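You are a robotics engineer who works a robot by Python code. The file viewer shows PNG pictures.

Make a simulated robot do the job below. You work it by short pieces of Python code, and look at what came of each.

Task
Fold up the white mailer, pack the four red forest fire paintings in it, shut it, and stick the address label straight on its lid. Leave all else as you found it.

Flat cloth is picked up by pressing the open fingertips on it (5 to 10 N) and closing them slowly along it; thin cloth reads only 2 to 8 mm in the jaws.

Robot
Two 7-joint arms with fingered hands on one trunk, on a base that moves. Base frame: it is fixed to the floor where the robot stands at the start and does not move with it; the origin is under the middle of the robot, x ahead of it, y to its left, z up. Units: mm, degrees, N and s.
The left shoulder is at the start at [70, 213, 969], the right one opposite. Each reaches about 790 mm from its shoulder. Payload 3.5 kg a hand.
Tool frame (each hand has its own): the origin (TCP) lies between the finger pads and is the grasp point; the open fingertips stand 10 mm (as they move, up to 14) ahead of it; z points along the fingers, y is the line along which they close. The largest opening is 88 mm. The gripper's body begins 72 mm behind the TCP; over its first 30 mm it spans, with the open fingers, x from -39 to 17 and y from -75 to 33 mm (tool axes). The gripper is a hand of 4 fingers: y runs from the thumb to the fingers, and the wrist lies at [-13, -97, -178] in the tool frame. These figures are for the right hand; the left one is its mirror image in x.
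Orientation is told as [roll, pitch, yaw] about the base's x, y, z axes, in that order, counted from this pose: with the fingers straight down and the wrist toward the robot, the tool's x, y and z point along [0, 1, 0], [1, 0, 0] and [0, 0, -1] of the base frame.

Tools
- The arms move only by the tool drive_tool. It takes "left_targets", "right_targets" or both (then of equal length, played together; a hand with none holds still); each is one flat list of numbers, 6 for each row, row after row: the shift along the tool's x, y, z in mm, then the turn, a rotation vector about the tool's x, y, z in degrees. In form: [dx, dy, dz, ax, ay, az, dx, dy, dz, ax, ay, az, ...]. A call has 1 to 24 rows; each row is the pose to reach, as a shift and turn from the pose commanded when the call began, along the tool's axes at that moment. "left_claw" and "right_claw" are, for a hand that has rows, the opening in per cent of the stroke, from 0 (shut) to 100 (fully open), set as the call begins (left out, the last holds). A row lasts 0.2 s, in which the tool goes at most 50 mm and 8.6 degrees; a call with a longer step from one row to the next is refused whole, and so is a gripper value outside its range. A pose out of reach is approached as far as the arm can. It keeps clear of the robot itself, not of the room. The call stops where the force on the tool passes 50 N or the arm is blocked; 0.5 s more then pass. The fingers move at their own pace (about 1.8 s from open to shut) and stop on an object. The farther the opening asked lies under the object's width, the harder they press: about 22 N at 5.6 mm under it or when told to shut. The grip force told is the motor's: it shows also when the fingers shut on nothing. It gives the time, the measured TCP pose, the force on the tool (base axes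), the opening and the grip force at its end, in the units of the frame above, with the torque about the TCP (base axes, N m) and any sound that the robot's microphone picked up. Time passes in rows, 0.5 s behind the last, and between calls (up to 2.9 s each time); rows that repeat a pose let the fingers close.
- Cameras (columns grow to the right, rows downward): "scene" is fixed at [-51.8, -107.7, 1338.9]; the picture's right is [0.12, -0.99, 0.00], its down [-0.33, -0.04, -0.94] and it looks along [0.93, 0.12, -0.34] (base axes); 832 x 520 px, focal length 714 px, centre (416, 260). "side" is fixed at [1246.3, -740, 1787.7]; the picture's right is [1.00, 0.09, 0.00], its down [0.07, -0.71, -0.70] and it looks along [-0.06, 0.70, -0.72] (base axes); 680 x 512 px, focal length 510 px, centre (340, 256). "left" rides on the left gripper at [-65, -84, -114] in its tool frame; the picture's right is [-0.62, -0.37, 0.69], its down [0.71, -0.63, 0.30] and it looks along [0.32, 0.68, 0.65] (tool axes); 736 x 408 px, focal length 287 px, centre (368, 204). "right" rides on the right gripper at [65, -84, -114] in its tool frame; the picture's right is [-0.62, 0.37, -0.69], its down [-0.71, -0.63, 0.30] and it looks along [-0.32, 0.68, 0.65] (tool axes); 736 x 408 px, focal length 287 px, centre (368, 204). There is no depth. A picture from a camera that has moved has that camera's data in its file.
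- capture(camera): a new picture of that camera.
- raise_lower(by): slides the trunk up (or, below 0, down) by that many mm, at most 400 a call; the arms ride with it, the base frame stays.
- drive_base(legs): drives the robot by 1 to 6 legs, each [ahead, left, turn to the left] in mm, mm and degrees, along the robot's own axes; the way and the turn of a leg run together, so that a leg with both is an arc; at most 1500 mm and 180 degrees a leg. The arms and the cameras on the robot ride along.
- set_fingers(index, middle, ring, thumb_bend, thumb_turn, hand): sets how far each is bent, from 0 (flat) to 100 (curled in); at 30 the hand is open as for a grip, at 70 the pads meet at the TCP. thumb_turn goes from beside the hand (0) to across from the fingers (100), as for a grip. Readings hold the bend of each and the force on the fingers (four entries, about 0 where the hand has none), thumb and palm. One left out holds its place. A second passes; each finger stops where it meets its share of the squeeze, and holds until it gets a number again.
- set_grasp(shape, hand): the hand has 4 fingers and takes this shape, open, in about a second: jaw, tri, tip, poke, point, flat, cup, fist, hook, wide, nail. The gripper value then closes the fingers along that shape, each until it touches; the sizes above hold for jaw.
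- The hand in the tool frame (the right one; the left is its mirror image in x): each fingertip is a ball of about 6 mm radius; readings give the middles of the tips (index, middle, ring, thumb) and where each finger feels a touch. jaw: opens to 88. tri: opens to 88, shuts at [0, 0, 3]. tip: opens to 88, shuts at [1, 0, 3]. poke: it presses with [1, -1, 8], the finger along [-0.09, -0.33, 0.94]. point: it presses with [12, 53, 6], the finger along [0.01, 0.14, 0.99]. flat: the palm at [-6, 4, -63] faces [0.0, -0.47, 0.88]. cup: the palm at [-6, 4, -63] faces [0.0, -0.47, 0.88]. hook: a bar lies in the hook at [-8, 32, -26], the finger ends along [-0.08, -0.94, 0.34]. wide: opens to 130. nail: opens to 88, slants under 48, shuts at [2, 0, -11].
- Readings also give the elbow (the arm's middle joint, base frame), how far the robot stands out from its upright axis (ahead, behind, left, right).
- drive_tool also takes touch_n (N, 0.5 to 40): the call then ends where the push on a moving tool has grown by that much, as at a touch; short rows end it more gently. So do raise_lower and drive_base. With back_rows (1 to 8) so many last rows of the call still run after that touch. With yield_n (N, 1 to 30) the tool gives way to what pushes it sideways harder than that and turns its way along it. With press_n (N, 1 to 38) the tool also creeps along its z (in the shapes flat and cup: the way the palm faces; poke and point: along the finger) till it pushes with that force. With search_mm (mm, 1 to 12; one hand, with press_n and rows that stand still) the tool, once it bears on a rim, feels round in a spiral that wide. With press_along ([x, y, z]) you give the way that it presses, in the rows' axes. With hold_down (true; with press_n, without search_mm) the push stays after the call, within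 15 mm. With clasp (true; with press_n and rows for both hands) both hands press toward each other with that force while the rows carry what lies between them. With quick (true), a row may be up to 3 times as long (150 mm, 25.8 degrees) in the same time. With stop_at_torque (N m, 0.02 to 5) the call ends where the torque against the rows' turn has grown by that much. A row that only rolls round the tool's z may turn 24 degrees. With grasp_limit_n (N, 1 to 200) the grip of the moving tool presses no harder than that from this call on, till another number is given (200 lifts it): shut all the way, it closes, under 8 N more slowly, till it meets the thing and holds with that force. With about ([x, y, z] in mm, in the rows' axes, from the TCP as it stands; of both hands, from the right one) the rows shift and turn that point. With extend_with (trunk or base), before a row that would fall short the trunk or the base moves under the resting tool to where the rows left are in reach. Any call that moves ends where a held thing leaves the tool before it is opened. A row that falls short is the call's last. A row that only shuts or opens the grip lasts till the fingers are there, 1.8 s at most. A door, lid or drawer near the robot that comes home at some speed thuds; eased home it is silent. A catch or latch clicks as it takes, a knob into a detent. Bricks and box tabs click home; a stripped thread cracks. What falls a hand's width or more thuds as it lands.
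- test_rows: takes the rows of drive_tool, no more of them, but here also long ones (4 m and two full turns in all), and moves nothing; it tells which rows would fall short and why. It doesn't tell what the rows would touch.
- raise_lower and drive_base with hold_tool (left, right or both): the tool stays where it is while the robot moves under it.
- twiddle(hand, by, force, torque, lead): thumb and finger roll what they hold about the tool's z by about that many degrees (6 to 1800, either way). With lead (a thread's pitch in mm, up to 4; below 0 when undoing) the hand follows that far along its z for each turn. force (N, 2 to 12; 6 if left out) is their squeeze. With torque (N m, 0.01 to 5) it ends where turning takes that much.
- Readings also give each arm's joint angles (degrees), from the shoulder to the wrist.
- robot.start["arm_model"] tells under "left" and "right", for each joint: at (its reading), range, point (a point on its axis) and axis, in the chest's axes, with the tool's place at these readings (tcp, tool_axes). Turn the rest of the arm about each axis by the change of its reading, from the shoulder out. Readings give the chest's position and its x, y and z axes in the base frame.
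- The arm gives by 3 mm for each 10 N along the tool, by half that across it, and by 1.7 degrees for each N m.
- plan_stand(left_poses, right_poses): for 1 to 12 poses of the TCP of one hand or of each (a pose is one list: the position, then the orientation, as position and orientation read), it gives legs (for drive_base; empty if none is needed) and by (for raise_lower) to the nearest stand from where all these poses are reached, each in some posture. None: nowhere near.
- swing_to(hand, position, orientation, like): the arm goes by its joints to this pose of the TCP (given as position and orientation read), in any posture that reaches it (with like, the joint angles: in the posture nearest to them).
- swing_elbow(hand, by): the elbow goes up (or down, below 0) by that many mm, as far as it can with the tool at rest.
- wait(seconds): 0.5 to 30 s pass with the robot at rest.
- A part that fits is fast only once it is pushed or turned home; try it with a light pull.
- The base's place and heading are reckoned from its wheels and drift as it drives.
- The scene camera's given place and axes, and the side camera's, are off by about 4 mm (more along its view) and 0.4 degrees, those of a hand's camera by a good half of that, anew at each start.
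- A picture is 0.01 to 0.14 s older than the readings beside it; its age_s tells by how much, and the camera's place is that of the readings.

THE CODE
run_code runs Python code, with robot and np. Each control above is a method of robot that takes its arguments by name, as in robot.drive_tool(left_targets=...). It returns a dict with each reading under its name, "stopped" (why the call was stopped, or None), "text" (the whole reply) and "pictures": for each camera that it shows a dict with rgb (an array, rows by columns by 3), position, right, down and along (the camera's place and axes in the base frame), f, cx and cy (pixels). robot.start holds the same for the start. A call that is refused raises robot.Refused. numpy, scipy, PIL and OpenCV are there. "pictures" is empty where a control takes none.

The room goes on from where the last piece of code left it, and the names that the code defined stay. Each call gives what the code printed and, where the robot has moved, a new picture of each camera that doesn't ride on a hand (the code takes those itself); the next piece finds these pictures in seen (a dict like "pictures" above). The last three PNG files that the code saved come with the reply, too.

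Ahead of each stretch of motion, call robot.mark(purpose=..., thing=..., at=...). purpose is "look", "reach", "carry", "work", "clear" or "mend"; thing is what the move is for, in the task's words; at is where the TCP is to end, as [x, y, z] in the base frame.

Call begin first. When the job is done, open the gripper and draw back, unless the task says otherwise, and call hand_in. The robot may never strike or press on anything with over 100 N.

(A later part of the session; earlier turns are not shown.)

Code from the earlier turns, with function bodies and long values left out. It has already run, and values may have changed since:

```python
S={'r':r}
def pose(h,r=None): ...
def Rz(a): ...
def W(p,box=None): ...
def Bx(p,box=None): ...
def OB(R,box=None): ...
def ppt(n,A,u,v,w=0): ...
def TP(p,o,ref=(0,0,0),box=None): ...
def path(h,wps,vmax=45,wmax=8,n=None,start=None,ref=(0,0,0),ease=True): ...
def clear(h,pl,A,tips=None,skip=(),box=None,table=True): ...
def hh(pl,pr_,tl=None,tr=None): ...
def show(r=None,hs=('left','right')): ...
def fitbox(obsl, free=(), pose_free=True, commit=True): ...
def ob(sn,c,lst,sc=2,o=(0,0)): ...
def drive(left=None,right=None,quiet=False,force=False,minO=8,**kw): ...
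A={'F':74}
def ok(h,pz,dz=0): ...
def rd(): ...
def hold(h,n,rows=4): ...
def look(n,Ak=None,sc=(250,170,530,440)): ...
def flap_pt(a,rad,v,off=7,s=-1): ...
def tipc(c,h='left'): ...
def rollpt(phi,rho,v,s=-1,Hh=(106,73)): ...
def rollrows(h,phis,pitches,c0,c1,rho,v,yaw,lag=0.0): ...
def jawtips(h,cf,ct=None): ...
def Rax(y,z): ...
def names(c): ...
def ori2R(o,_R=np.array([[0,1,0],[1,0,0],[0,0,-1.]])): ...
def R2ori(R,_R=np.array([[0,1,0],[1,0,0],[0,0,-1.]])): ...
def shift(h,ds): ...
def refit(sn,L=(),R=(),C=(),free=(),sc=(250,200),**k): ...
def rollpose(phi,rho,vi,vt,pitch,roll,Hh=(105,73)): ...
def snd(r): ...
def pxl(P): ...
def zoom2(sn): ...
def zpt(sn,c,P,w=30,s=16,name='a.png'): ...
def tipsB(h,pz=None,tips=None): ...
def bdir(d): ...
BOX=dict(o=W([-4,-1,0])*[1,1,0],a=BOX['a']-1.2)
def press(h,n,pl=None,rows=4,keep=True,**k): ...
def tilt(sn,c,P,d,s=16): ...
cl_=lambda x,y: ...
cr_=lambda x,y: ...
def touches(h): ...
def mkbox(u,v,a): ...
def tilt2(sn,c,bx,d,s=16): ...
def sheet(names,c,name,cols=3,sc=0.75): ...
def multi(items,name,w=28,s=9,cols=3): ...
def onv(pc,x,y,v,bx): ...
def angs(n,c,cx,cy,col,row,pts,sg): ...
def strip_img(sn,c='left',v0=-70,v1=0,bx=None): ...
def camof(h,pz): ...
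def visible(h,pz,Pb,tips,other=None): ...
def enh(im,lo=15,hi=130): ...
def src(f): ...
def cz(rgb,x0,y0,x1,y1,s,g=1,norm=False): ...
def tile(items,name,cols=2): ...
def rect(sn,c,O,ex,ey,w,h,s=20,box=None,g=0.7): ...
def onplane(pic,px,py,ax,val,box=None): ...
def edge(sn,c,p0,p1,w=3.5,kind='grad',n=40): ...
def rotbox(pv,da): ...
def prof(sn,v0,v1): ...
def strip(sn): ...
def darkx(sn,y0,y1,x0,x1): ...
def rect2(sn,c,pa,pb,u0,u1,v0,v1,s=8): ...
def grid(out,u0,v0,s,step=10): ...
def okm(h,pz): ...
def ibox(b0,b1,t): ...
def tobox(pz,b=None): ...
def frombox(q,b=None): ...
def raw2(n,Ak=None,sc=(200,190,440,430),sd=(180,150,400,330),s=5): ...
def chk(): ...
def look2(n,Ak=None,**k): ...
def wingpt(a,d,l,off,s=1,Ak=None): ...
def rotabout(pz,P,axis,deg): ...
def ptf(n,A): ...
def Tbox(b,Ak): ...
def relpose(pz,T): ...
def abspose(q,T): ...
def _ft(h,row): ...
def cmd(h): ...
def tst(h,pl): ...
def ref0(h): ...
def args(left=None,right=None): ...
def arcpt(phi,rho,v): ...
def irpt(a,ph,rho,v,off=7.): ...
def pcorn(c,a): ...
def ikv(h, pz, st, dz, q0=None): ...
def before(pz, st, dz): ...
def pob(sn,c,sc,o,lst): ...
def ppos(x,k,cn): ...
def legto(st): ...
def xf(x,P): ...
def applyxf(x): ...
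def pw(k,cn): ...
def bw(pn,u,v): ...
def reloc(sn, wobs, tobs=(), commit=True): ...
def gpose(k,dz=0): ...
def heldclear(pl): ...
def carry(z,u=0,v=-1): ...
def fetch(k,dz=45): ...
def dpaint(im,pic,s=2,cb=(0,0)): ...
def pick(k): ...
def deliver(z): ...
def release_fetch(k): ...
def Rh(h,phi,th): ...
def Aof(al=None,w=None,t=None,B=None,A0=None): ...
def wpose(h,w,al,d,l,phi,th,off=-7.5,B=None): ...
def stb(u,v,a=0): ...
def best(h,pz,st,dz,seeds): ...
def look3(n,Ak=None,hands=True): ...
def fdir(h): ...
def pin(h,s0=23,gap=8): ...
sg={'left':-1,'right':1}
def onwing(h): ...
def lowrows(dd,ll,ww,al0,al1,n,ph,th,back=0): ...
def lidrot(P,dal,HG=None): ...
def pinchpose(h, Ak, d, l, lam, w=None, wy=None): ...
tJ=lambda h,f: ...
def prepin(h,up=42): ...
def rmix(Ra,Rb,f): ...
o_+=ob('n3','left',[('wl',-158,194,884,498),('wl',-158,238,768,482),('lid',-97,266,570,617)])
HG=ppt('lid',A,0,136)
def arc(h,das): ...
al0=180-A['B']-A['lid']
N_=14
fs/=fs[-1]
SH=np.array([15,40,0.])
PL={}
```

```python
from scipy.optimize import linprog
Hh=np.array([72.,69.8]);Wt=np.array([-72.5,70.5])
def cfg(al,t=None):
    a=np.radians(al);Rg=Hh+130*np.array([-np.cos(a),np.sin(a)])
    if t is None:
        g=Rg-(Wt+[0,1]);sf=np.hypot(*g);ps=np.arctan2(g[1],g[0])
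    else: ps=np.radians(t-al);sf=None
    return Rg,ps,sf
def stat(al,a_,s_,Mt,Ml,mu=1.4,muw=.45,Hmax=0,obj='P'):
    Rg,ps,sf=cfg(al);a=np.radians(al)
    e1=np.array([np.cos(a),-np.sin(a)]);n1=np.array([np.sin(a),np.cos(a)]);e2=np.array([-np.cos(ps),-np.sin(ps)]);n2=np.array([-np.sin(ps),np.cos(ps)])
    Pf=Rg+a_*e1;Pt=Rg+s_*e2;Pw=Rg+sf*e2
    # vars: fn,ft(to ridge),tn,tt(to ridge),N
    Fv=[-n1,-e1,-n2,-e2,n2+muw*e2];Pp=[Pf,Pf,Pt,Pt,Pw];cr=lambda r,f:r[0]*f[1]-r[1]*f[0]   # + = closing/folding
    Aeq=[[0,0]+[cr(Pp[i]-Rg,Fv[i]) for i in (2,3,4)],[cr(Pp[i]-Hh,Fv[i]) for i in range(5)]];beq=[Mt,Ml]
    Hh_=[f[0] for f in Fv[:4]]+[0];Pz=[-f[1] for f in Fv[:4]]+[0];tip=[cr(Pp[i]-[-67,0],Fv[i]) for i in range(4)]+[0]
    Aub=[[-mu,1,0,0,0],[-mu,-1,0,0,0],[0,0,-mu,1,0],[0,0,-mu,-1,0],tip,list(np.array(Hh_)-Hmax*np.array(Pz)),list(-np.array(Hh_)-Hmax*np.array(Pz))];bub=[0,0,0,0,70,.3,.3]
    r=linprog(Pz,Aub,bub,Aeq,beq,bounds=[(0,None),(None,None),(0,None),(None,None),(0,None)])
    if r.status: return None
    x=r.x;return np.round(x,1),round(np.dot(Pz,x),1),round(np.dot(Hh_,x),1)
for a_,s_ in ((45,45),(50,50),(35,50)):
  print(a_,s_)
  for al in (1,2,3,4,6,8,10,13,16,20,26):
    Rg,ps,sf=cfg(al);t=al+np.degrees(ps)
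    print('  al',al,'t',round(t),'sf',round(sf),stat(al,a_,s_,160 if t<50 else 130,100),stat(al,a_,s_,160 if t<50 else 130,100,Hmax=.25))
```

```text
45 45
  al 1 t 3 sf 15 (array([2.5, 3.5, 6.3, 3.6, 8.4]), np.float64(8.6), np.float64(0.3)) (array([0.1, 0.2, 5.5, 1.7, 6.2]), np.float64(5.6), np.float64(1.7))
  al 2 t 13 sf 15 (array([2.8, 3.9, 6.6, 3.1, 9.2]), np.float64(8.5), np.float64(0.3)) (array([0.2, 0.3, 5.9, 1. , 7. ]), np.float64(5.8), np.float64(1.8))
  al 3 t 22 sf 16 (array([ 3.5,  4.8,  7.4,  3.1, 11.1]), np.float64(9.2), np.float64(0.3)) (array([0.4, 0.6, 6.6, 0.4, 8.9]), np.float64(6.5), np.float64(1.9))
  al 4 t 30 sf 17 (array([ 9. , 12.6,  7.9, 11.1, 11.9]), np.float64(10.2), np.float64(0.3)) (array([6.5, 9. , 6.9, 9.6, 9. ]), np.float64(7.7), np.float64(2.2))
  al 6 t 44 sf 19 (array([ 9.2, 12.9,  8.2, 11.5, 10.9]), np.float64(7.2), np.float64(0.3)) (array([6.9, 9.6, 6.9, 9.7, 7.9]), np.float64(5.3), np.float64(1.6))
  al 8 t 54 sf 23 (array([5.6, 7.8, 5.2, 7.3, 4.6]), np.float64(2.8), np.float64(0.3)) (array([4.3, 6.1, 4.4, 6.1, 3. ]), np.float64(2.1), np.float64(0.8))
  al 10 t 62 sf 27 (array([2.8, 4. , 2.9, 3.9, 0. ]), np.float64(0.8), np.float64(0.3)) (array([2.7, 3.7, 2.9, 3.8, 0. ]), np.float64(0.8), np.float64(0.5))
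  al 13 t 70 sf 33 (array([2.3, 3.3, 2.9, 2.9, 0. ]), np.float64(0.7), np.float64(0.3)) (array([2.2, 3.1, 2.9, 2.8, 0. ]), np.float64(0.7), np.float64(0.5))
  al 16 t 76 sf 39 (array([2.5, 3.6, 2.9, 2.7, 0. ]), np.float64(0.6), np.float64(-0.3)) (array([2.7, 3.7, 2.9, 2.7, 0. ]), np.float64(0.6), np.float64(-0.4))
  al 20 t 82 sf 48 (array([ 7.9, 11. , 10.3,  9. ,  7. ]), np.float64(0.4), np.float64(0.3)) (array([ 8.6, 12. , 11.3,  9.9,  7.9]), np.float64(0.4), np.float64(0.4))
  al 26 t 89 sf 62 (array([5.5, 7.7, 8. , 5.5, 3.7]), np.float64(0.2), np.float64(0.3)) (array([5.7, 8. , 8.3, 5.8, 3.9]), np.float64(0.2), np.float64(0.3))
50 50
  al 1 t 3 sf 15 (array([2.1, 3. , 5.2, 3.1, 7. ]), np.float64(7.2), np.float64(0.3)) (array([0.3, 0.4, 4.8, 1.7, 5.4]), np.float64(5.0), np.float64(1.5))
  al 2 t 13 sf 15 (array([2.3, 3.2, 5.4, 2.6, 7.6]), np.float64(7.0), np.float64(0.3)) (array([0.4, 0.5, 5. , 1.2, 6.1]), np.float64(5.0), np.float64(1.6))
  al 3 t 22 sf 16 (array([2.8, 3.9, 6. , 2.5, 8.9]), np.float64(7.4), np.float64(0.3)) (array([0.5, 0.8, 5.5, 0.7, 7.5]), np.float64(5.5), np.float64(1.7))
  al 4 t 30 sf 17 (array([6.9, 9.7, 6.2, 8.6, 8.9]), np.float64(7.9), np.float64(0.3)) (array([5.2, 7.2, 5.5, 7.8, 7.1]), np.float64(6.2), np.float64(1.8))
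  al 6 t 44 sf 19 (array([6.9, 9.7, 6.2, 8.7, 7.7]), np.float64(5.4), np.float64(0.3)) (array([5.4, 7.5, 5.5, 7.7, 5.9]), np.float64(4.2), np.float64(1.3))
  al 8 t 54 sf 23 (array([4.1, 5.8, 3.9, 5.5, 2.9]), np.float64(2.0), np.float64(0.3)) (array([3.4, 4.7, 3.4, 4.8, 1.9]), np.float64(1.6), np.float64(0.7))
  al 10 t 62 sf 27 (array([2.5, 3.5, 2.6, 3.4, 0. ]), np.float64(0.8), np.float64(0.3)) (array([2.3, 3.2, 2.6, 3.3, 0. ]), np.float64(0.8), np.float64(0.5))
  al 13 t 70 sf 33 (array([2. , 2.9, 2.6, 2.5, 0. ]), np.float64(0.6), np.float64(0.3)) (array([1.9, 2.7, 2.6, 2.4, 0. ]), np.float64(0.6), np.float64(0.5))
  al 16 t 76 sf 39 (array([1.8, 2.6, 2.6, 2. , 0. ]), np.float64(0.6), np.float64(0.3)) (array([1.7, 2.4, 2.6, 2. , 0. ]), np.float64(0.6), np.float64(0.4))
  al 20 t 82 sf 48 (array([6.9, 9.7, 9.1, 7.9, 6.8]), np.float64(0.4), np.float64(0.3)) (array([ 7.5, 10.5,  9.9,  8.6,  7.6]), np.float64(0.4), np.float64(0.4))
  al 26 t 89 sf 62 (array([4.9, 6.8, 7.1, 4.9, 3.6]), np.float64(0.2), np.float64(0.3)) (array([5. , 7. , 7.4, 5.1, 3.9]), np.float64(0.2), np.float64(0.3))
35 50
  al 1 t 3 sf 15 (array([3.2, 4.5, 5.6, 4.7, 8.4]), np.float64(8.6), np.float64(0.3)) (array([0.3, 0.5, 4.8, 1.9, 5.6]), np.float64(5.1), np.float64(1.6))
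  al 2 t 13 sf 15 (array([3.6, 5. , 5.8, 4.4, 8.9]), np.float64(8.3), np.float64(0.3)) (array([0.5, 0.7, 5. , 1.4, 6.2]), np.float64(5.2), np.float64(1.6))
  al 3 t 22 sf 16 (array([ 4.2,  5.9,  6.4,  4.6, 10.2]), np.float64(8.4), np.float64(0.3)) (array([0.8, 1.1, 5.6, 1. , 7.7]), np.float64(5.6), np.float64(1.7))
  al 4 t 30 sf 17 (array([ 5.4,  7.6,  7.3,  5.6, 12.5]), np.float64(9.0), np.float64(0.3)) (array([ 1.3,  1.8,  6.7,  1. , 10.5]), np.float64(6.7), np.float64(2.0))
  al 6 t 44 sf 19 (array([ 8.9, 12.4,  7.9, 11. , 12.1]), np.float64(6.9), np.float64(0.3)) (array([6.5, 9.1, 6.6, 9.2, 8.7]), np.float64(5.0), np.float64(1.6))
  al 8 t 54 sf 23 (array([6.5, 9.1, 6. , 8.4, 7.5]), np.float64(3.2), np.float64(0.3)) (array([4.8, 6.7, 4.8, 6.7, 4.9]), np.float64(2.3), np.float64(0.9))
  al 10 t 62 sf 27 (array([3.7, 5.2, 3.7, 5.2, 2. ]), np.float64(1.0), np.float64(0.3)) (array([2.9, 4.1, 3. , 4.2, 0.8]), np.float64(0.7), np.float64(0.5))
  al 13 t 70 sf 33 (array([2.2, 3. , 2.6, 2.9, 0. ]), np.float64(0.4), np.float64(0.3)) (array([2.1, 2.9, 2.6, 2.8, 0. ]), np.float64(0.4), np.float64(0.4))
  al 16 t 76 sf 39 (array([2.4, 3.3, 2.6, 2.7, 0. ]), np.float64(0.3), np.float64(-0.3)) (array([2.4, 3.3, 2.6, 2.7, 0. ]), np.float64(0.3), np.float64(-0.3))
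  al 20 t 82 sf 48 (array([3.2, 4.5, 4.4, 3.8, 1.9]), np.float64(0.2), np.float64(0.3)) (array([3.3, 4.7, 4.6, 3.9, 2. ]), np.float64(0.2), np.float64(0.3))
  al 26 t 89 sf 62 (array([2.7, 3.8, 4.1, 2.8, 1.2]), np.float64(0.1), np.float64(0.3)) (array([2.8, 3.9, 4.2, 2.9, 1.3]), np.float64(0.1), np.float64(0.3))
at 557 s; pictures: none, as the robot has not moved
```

```python
o_=ob('n4','scene',[('base',-109,-67,722,1023),('base',109,-67,1060,775),('base',-109,67,385,925)],5,(220,170))
o_+=ob('n4','right',[('base',109,-67,261,1107-816),('base',109,67,394,1376-816),('wr',158,238,700,1293-816),('lid',97,266,903,1449-816)])
o_+=ob('n4','left',[('base',-109,-67,1197,324),('base',-109,67,1064,563),('wl',-158,238,766,481),('lid',-97,266,570,625)])
fitbox(o_,free=('lid','wl','wr'));print(180-A['B']-A['lid'],ppt('lid',A,0,136))
THT=np.array([0,-50.5,1.5]);ST=47
def pinpose(al,pitch,gap=0,s=ST,Ak=None):
    Ak=Ak or Aof(al);P=ppt('lid',Ak,0,266+s,-(7+gap));return TP(P,[0,pitch,0],ref=THT)
alc=180-A['B']-A['lid']
p0,R0=ref0('right');Ru=Rz(BOX['a'])
endp=pinpose(alc,12,gap=12)
w1=(p0-R0[:,2]*48+Ru@[4,0,0],R0)
w2=(w1[0]+Ru@[42,-28,30],rmix(R0,endp[1],.12))
w3=(W([120,-75,215]),rmix(R0,endp[1],.55))
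w4=(endp[0]+Ru@[25,-8,28],rmix(R0,endp[1],.93))
pr_=path('right',[w1,w2,w3,w4,endp],start=(p0,R0))
fr=[min(1,.22+max(0,(k+1)*.2-.2)/1.8) for k in range(len(pr_))]
print(len(pr_));print([clear('right',[z],A,jawtips('right',f))[0] for z,f in zip(pr_,fr)]);print([ok('right',z)[2] for z in pr_]);print(hh([pose('left')],pr_,tr=jawtips('right',1)));print(tst('right',pr_))
print([ok('right',pinpose(a,p))[1:] for a,p in ((41,12),(20,6),(0,0))])
```

```text
box in BOX0 [-37.5  26.1   0. ] 2.18 {'lid': np.float64(52.1), 'wl': np.float64(94.0), 'wr': np.float64(93.7)} res [ 0.1 -0.4  0.  -0.2  0.5 -0.4  1.2 -0.6  0.8 -0.3  0.3  0.2 -1.5 -0.8 -0.7 -0.1 -1.2 -0.1 -0.8  0.3 -0.1 -2.9]
41.83767375968466 [ 0.  71.7 69.8]
16
[(8, 'thT', 'wr'), (22, 'ring', 'tuck'), (21, 'ring', 'tuck'), (14, 'ring', 'tuck'), (9, 'mid', 'tuck'), (2, 'idx', 'tuck'), (5, 'idxT', 'tuck'), (19, 'idxT', 'tuck'), (28, 'idxT', 'tuck'), (36, 'idxT', 'tuck'), (45, 'thT', 'tuck'), (25, 'thT', 'tuck'), (14, 'thT', 'tuck'), (19, 'thT', 'tuck'), (22, 'thT', 'tuck'), (11, 'thT', 'tuck')]
[21, 18, 21, 18, 16, 14, 14, 15, 17, 20, 25, 31, 35, 35, 34, 35]
[(94, 'idx', 'idx'), (103, 'idx', 'idxT'), (135, 'idx', 'idxT'), (141, 'mid', 'idxT'), (144, 'mid', 'idxT'), (148, 'palm', 'idxT'), (152, 'palm', 'idxT'), (155, 'palm', 'idxT'), (157, 'palm', 'idxT'), (157, 'palm', 'idxT'), (153, 'ring', 'idxT'), (146, 'ring', 'idxT'), (138, 'ring', 'idxT'), (119, 'palm', 'thT'), (95, 'palm', 'thT'), (72, 'palm', 'thT')]
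every row is in reach
[(0, 35), (0, 36), (0, 33)]
at 557 s; pictures: scene, side
```

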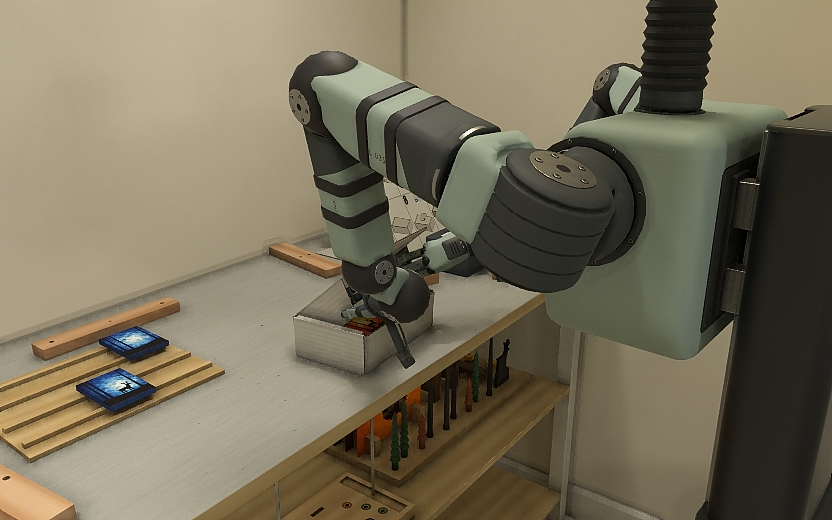

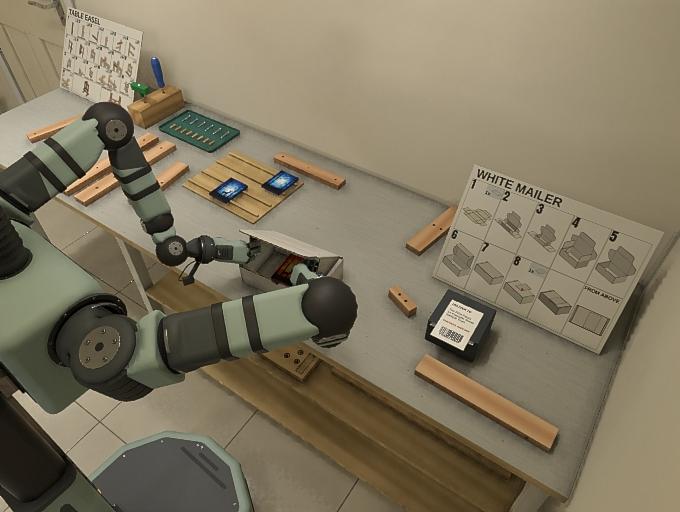

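```python
w1=(p0-R0[:,2]*46+Ru@[6,0,0],R0)
w2=(w1[0]+Ru@[62,-22,22],rmix(R0,endp[1],.14))
w3=(W([135,-62,222]),rmix(R0,endp[1],.55))
w4=(endp[0]+Ru@[25,-4,30],rmix(R0,endp[1],.93))
pr_=path('right',[w1,w2,w3,w4,endp],start=(p0,R0))
fr=[min(1,.22+k*.2/1.8) for k in range(len(pr_))]
c=[clear('right',[z],A,jawtips('right',f))[0] for z,f in zip(pr_,fr)];print(c)
if min(c[1:])[0]>=10:
    robot.mark(purpose='reach',thing='tuck flap of the mailer lid',at=endp[0].tolist())
    S['r']=robot.drive_tool(right_targets=[0.]*6,right_claw=22);show()
    drive(right=pr_,right_claw=100);show(hs=('left',))
    look3('n5')
```

```text
[(9, 'thT', 'wr'), (22, 'ring', 'tuck'), (29, 'ring', 'tuck'), (31, 'ring', 'tuck'), (25, 'mid', 'tuck'), (16, 'idx', 'tuck'), (20, 'idxT', 'tuck'), (33, 'idxT', 'tuck'), (43, 'idxT', 'tuck'), (50, 'idxT', 'tuck'), (47, 'thT', 'tuck'), (25, 'thT', 'tuck'), (17, 'thT', 'tuck'), (24, 'thT', 'tuck'), (24, 'thT', 'tuck'), (11, 'thT', 'tuck')]
t 559.7 stopped None {}
left tcp [-90.9 -27.8  95.1] ori [ 59.2  -6.2 -84.8] F [ 0.4 -0.1  1.5] w 0.0 ff [11.9, 5.8, 6.3, 0.0, 23.0, 0.0] 
   idx [-87.5 -28.5  88.6] th [-96.7 -26.4  93.7] q [ 112   -4   17  117  -31   67 -114]
right tcp [ 91.3 -25.9  96.6] ori [-59.8  -4.1  86.6] F [0.6 0.2 0.1] w 19.7 ff [0.0, 0.0, 0.0, 0.0, 0.0, 0.0] 
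   idx [ 74.3 -22.9  91.9] th [108.3 -25.1  94.6] q [ 109   42   16  106  -41    5 -156]
{'left_mean force': [0.78, 0.0, 1.39], 'left_touch': [[-6.3, 0.0, 3.4], [10.5, 0.0, 3.2], [24.2, 0.8, 0.2], [0.2, -3.0, 1.6]], 'right_mean force': [-0.16, 0.1, 0.18], "right joints allow a turn about the tool's z of": [170.0, -90.0], 'stops so far': 1}
t 563.8 stopped None {}
right tcp [  0.3   2.3 194.8] ori [ 0.3 12.1 -0.2] F [ 0.1  0.  -0.5] w 82.8 ff [0.0, 0.0, 0.0, 0.0, 0.0, 0.1] 
   idx [ -4.4  49.6 182.1] th [ -0.2 -47.1 204.5] q [134   2  31  91  27 -19 -10]
{'left_touch': [[-4.9, 0.6, 2.1], [10.1, -0.2, 3.1], [23.8, 0.7, -0.8], [1.0, -3.1, 2.1]], "right joints allow a turn about the tool's z of": [50.0, -90.0], 'stops so far': 1}
t 563.8 stopped None {}
left tcp [-91.2 -27.8  95.4] ori [ 59.2  -6.3 -84.8] F [-0.7 -0.6  2.4] w 0.0 ff [11.5, 5.9, 5.7, 0.0, 22.4, 0.1] 
   idx [-86.5 -27.5  89.8] th [-97.8 -26.1  94.4] q [ 112   -3   17  117  -30   67 -114]
{'left_touch': [[-4.9, 0.6, 2.1], [10.1, -0.2, 3.1], [23.8, 0.7, -0.8], [1.0, -3.1, 2.1]], "right joints allow a turn about the tool's z of": [50.0, -90.0], 'stops so far': 1}
at 564 s; pictures: scene, side, b.png, c.png, a.png
```

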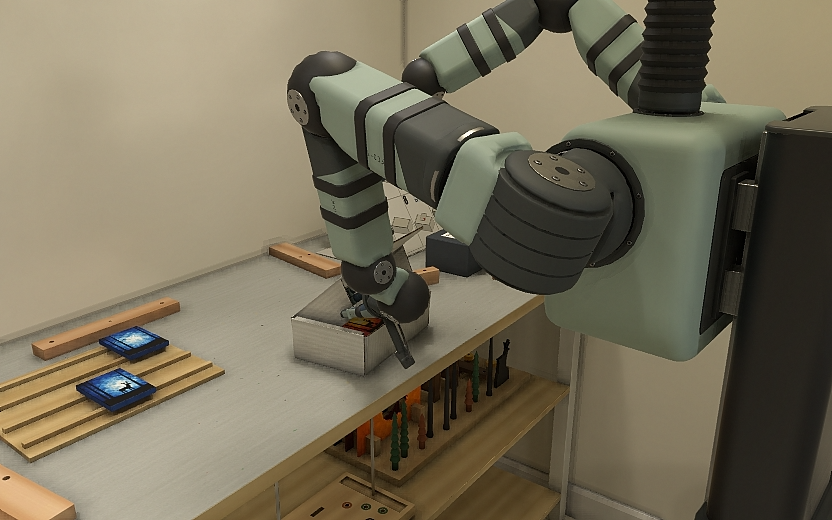

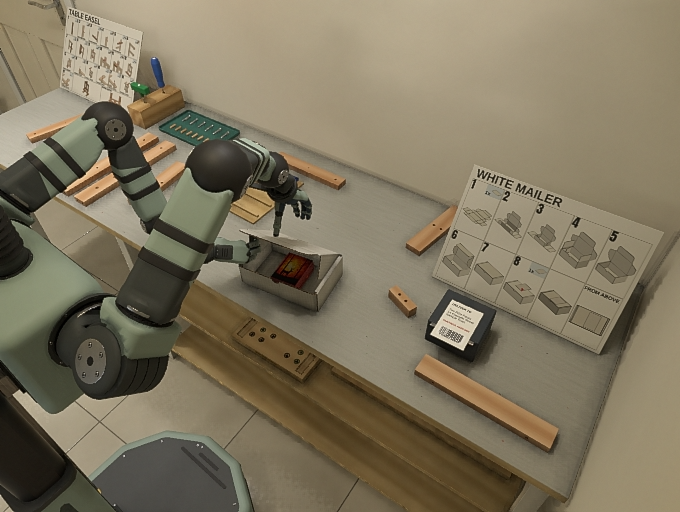

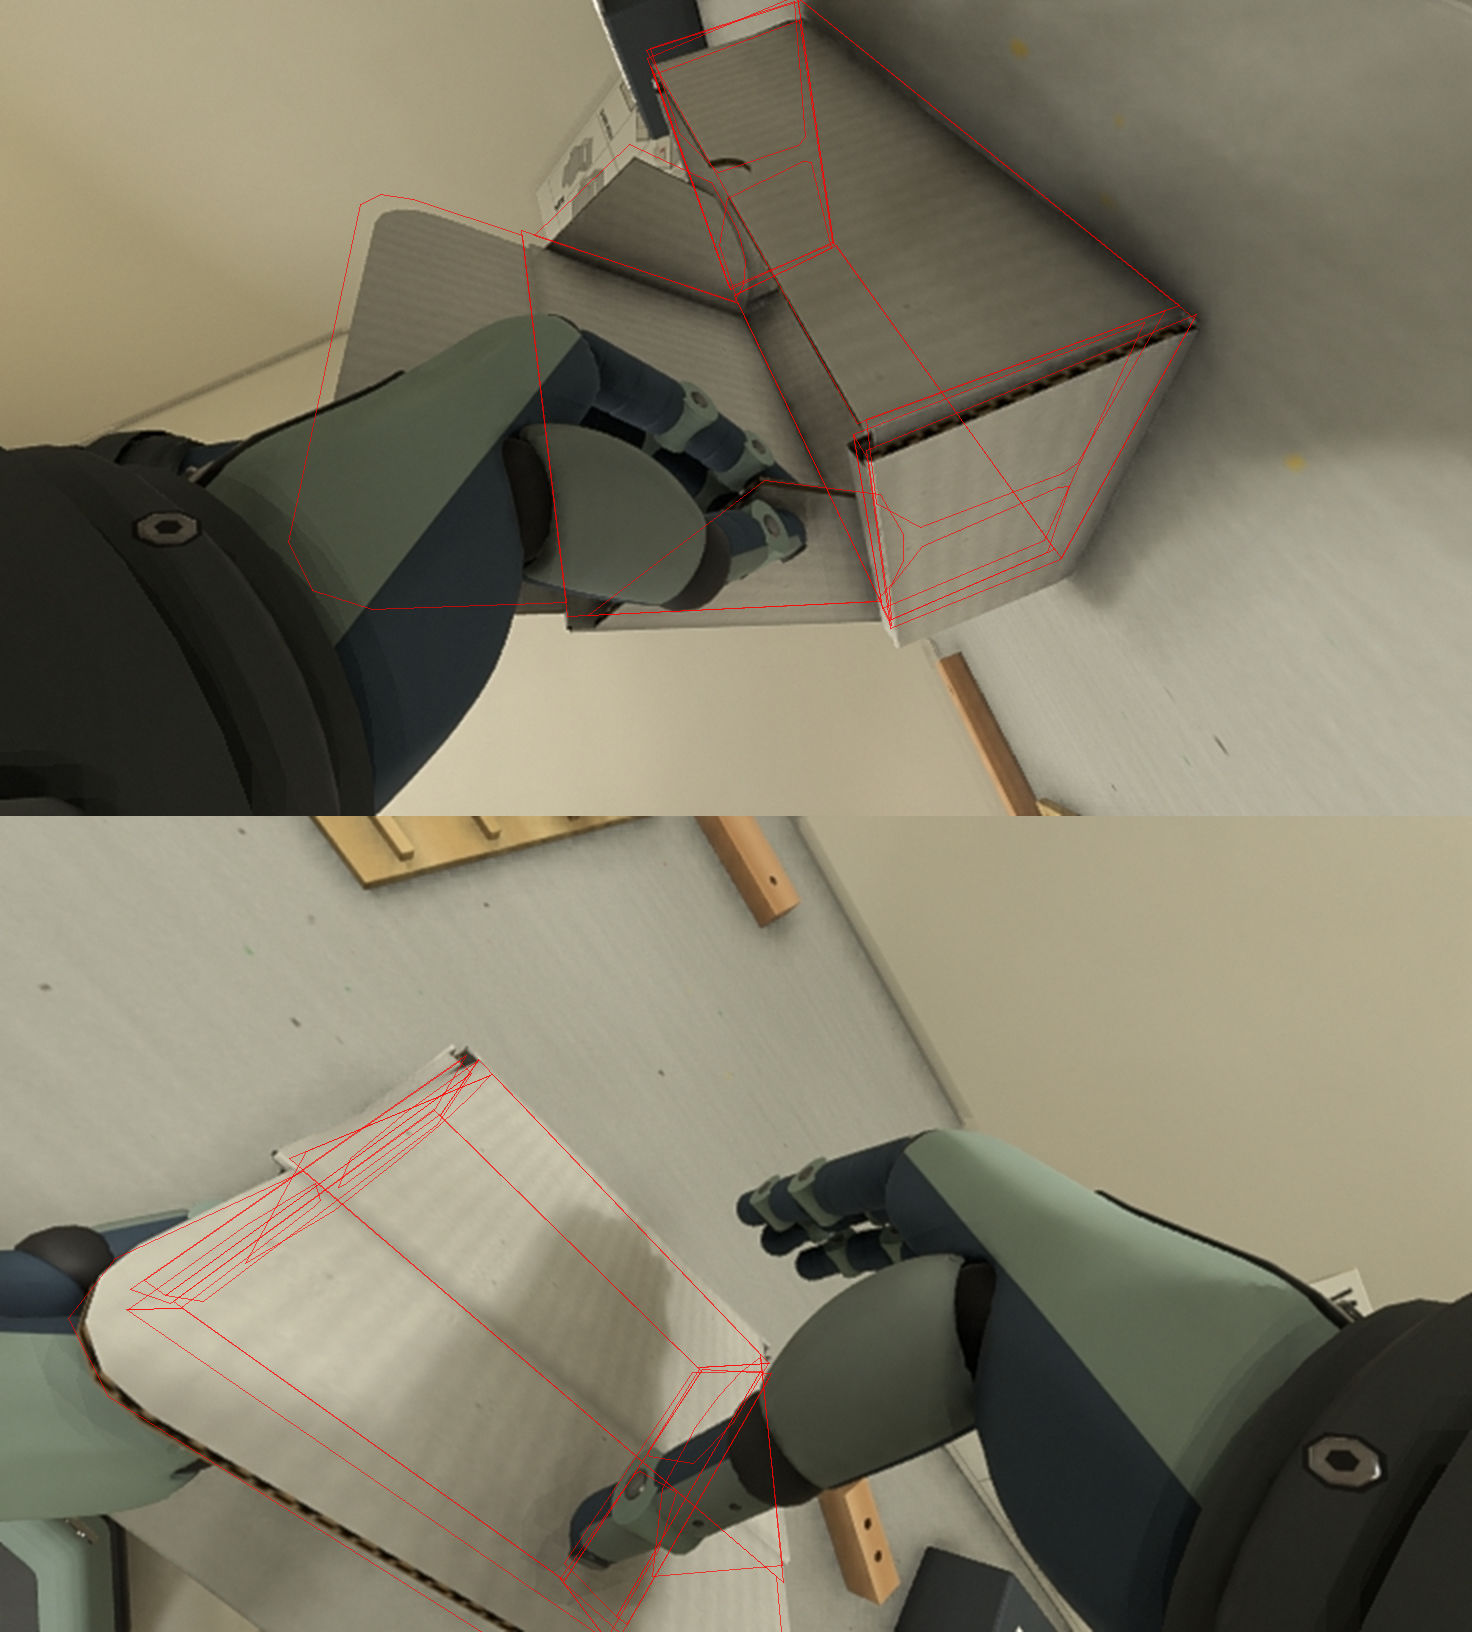

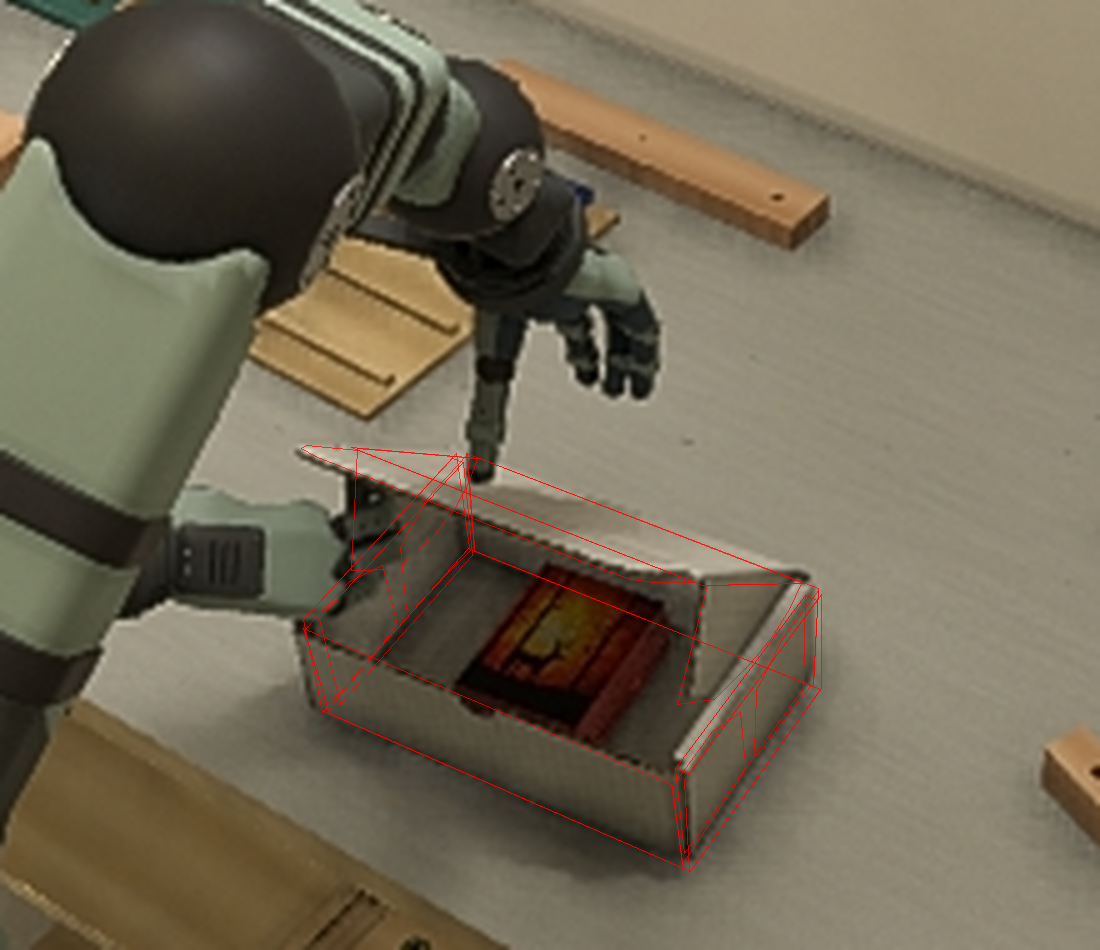

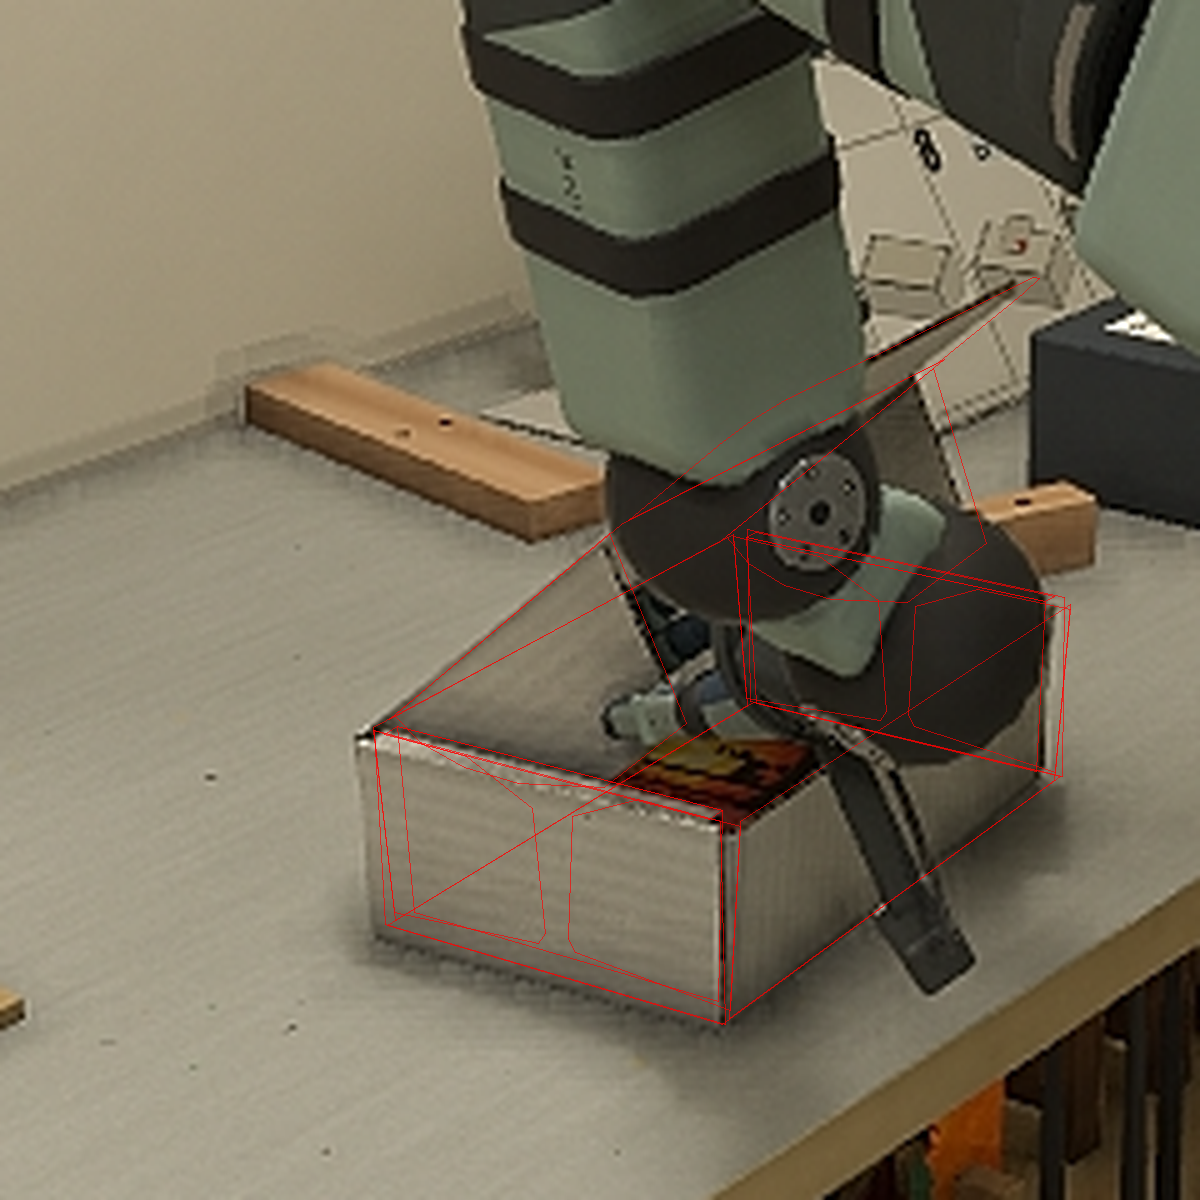

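```python
o_=ob('n5','scene',[('base',-109,-67,722,1025),('base',109,-67,1040,775),('base',-109,67,372,932),('lid',-97,266,606,543),('lid',97,266,914,376)],5,(220,170))
o_+=ob('n5','side',[('base',109,-67,686,866),('base',109,67,812,682),('base',-109,-67,322,711)],5,(180,140))
o_+=ob('n5','left',[('base',-109,-67,1197,324),('base',-109,67,1073,579),('wl',-158,238,764,479),('lid',-97,266,569,629),('wr',158,238,637,159),('lid',97,266,529,245)])
o_+=ob('n5','right',[('lid',-97,266,274,1154-816),('lid',97,266,788,1560-816)])
fitbox(o_,free=('lid','wl','wr'));alc=180-A['B']-A['lid'];print(alc)
# left retreat: along its own axis, then out to the left
p0,R0=ref0('left');Ru=Rz(BOX['a'])
l1=(p0-R0[:,2]*48+Ru@[-6,0,0],R0);l2=(l1[0]+Ru@[-62,-8,14],R0)
pl=path('left',[l1,l2],start=(p0,R0))
print([clear('left',[z],A,jawtips('left',.22))[0] for z in pl],[ok('left',z)[2] for z in pl],tst('left',pl))
print(Bx(pl[-1][0]),[clear('left',pl[-1:],Aof(a),jawtips('left',.22))[0] for a in (40,30,20,10,0)])
print([hh(pl[-1:],[pinpose(a,p)],tl=jawtips('left',.22))[0] for a,p in ((41,12),(20,6),(0,0))])
```

```text
box in BOX0 [-42.   29.3   0. ] 4.31 {'lid': np.float64(52.1), 'wl': np.float64(96.1), 'wr': np.float64(91.3)} res [-0.2 -0.2 -0.1 -0.7  0.8 -0.1  2.3 -2.5  1.9 -2.9  1.7 -1.7  0.6 -1.5 -0.5 -0.3  0.7 -0.1 -1.2 -1.8 -0.5  0.2  0.6 -1.4 -0.3  0.1  1.  -0.2 -0.4
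 -1.3 -1.6 -0.9]
41.81746155049879
[(7, 'thT', 'wl'), (25, 'ring', 'tuck'), (27, 'ring', 'tuck'), (40, 'ring', 'tuck')] [19, 12, 7, 7] left hand would fall short: row 3, 4 (row 3: the arm can't take that pose from this posture; short by 20.0 mm and 0.0 degrees; another posture of the arm reaches the last pose; with extend_with the robot looks for a place from whi
[-157.1  -77.7  133.2] [(36, 'ring', 'tuck'), (31, 'ring', 'tuck'), (31, 'idx', 'tuck'), (48, 'idx', 'tuck'), (60, 'idxT', 'ol')]
[(119, 'ring', 'thT'), (70, 'palm', 'cam'), (43, 'palm', 'cam')]
at 564 s; pictures: scene, side
```

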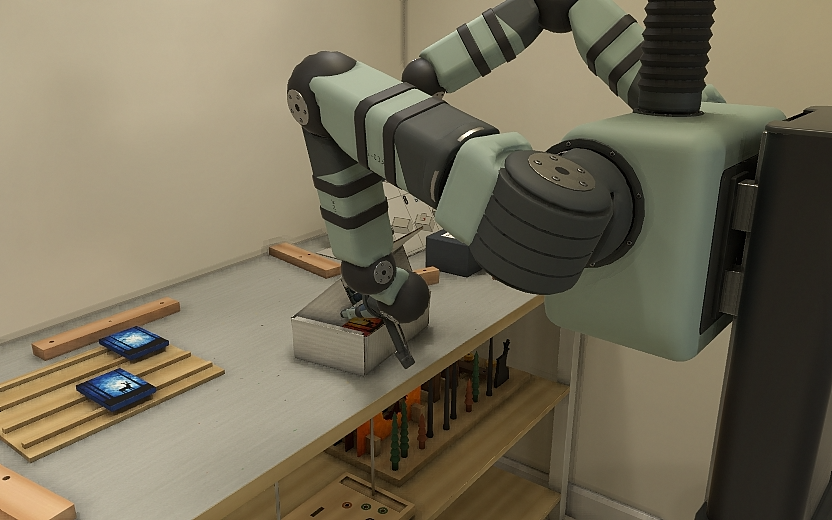

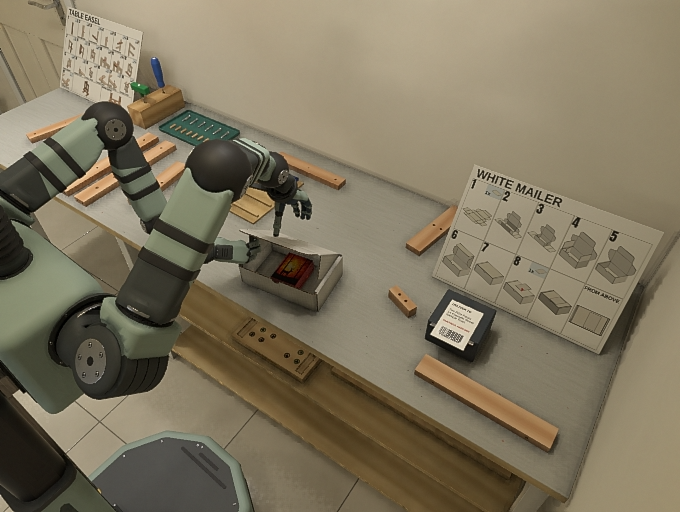

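```python
le=TP([-185,-15,150],[12,0,-92])
l1=(p0-R0[:,2]*40+Ru@[-6,0,0],rmix(R0,le[1],.04));l2=(l1[0]+Ru@[-58,2,6],rmix(R0,le[1],.3))
pl=path('left',[l1,l2,le],start=(p0,R0))
print([clear('left',[z],A,jawtips('left',.22))[0] for z in pl],[ok('left',z)[2] for z in pl],tst('left',pl))
print([hh(pl[-1:],[pinpose(a,p)],tl=jawtips('left',.22))[0] for a,p in ((41,12),(20,6),(0,0))],hh(pl,[pinpose(alc,12)],tl=jawtips('left',.22)))
```

```text
[(11, 'thT', 'wl'), (18, 'ringT', 'wl'), (28, 'ring', 'tuck'), (31, 'ring', 'tuck'), (37, 'ring', 'lid'), (43, 'ring', 'lid'), (50, 'idx', 'lid'), (54, 'idx', 'lid')] [21, 15, 12, 15, 19, 25, 33, 37] every row is in reach
[(115, 'palm', 'cam'), (109, 'palm', 'cam'), (118, 'idx', 'cam')] [(61, 'ring', 'thT'), (81, 'ring', 'thT'), (113, 'ring', 'thT'), (116, 'palm', 'cam'), (114, 'palm', 'cam'), (115, 'palm', 'cam'), (116, 'palm', 'cam'), (116, 'palm', 'cam')]
at 564 s; pictures: scene, side
```

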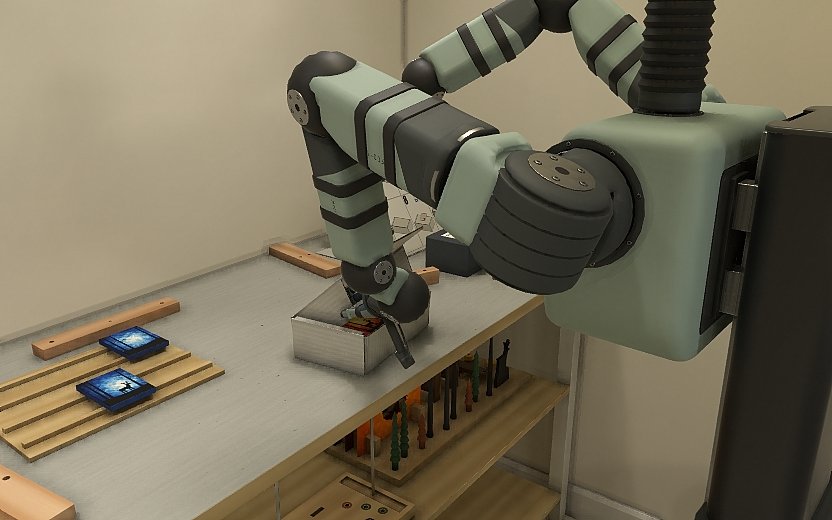

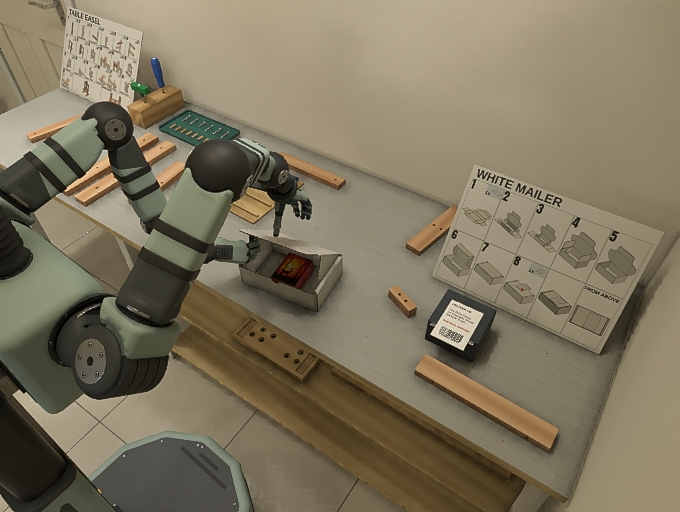

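```python
z=pinpose(alc,12,gap=1.5)
robot.mark(purpose='reach',thing='tuck flap of the mailer lid',at=z[0].tolist())
drive(right=path('right',[z],n=2,start=ref0('right')))
robot.mark(purpose='clear',thing='left wing of the mailer lid',at=le[0].tolist())
S['r']=robot.drive_tool(left_targets=[0.]*6,left_claw=30);show()
drive(left=pl);show(hs=('right',))
look3('n6')
```

```text
t 564.7 stopped None {}
right tcp [  0.2  -2.6 185. ] ori [ 0.1 12.   0.1] F [ 0.1 -0.4 -0.2] w 82.8 ff [0.1, 0.0, 0.0, 0.1, 0.0, 0.0] 
   idx [ -4.7  44.7 172.4] th [ -0.1 -52.1 194.7] q [134   2  31  92  26 -18 -11]
{'left_touch': [[-3.5, 0.9, 2.1], [9.7, 1.0, 2.6], [22.9, -0.3, -1.5], [1.8, -1.8, 2.5]], "right joints allow a turn about the tool's z of": [50.0, -90.0], 'stops so far': 1}
t 566.4 stopped None {}
left tcp [-87.9 -27.7  95.1] ori [ 59.2  -6.5 -86.8] F [ 0.1 -0.3  0.7] w 25.4 ff [0.0, 0.2, 0.1, 0.1, 0.0, 0.0] 
   idx [-68.7 -25.9  90.4] th [-107.9  -27.6   89.7] q [ 112   -4   17  117  -31   67 -114]
right tcp [  0.1  -2.5 184.7] ori [ 0.2 12.1  0.1] F [0.3 0.5 0.7] w 82.6 ff [0.0, 0.1, 0.0, 0.0, 0.5, 0.0] 
   idx [ -4.7  44.8 172. ] th [ -0.1 -52.  194.4] q [134   2  31  92  26 -18 -11]
{'left_mean force': [-0.42, -0.23, 0.53], 'right_mean force': [-0.18, 0.26, 0.46], 'right_touch': [None, None, None, [2.5, -56.7, 7.4]], "left joints allow a turn about the tool's z of": [80.0, -60.0], 'stops so far': 1}
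t 569.2 stopped None {}
left tcp [-184.3  -15.2  150.2] ori [ 12.2   0.1 -92. ] F [ 0.   0.2 -0.8] w 25.4 ff [0.1, 0.0, 0.1, 0.0, 0.0, 0.1] 
   idx [-165.9  -20.4  145. ] th [-203.6  -12.9  146.5] q [136  10   4 107 -26 -12 -80]
{'right_touch': [None, None, None, [4.4, -51.0, 7.2]], "left joints allow a turn about the tool's z of": [120.0, -100.0], 'stops so far': 1}
t 569.2 stopped None {}
right tcp [ -0.5  -2.4 184.8] ori [ 0.1 12.1  0.1] F [1.1 0.4 0.9] w 78.1 ff [0.0, 0.0, 0.0, 0.0, 0.7, 0.0] 
   idx [ -5.3  44.9 172.1] th [ -1.3 -47.2 193. ] q [134   2  31  92  26 -18 -11]
{'right_touch': [None, None, None, [4.4, -51.0, 7.2]], "left joints allow a turn about the tool's z of": [120.0, -100.0], 'stops so far': 1}
at 569 s; pictures: scene, side, b.png, c.png, a.png
```

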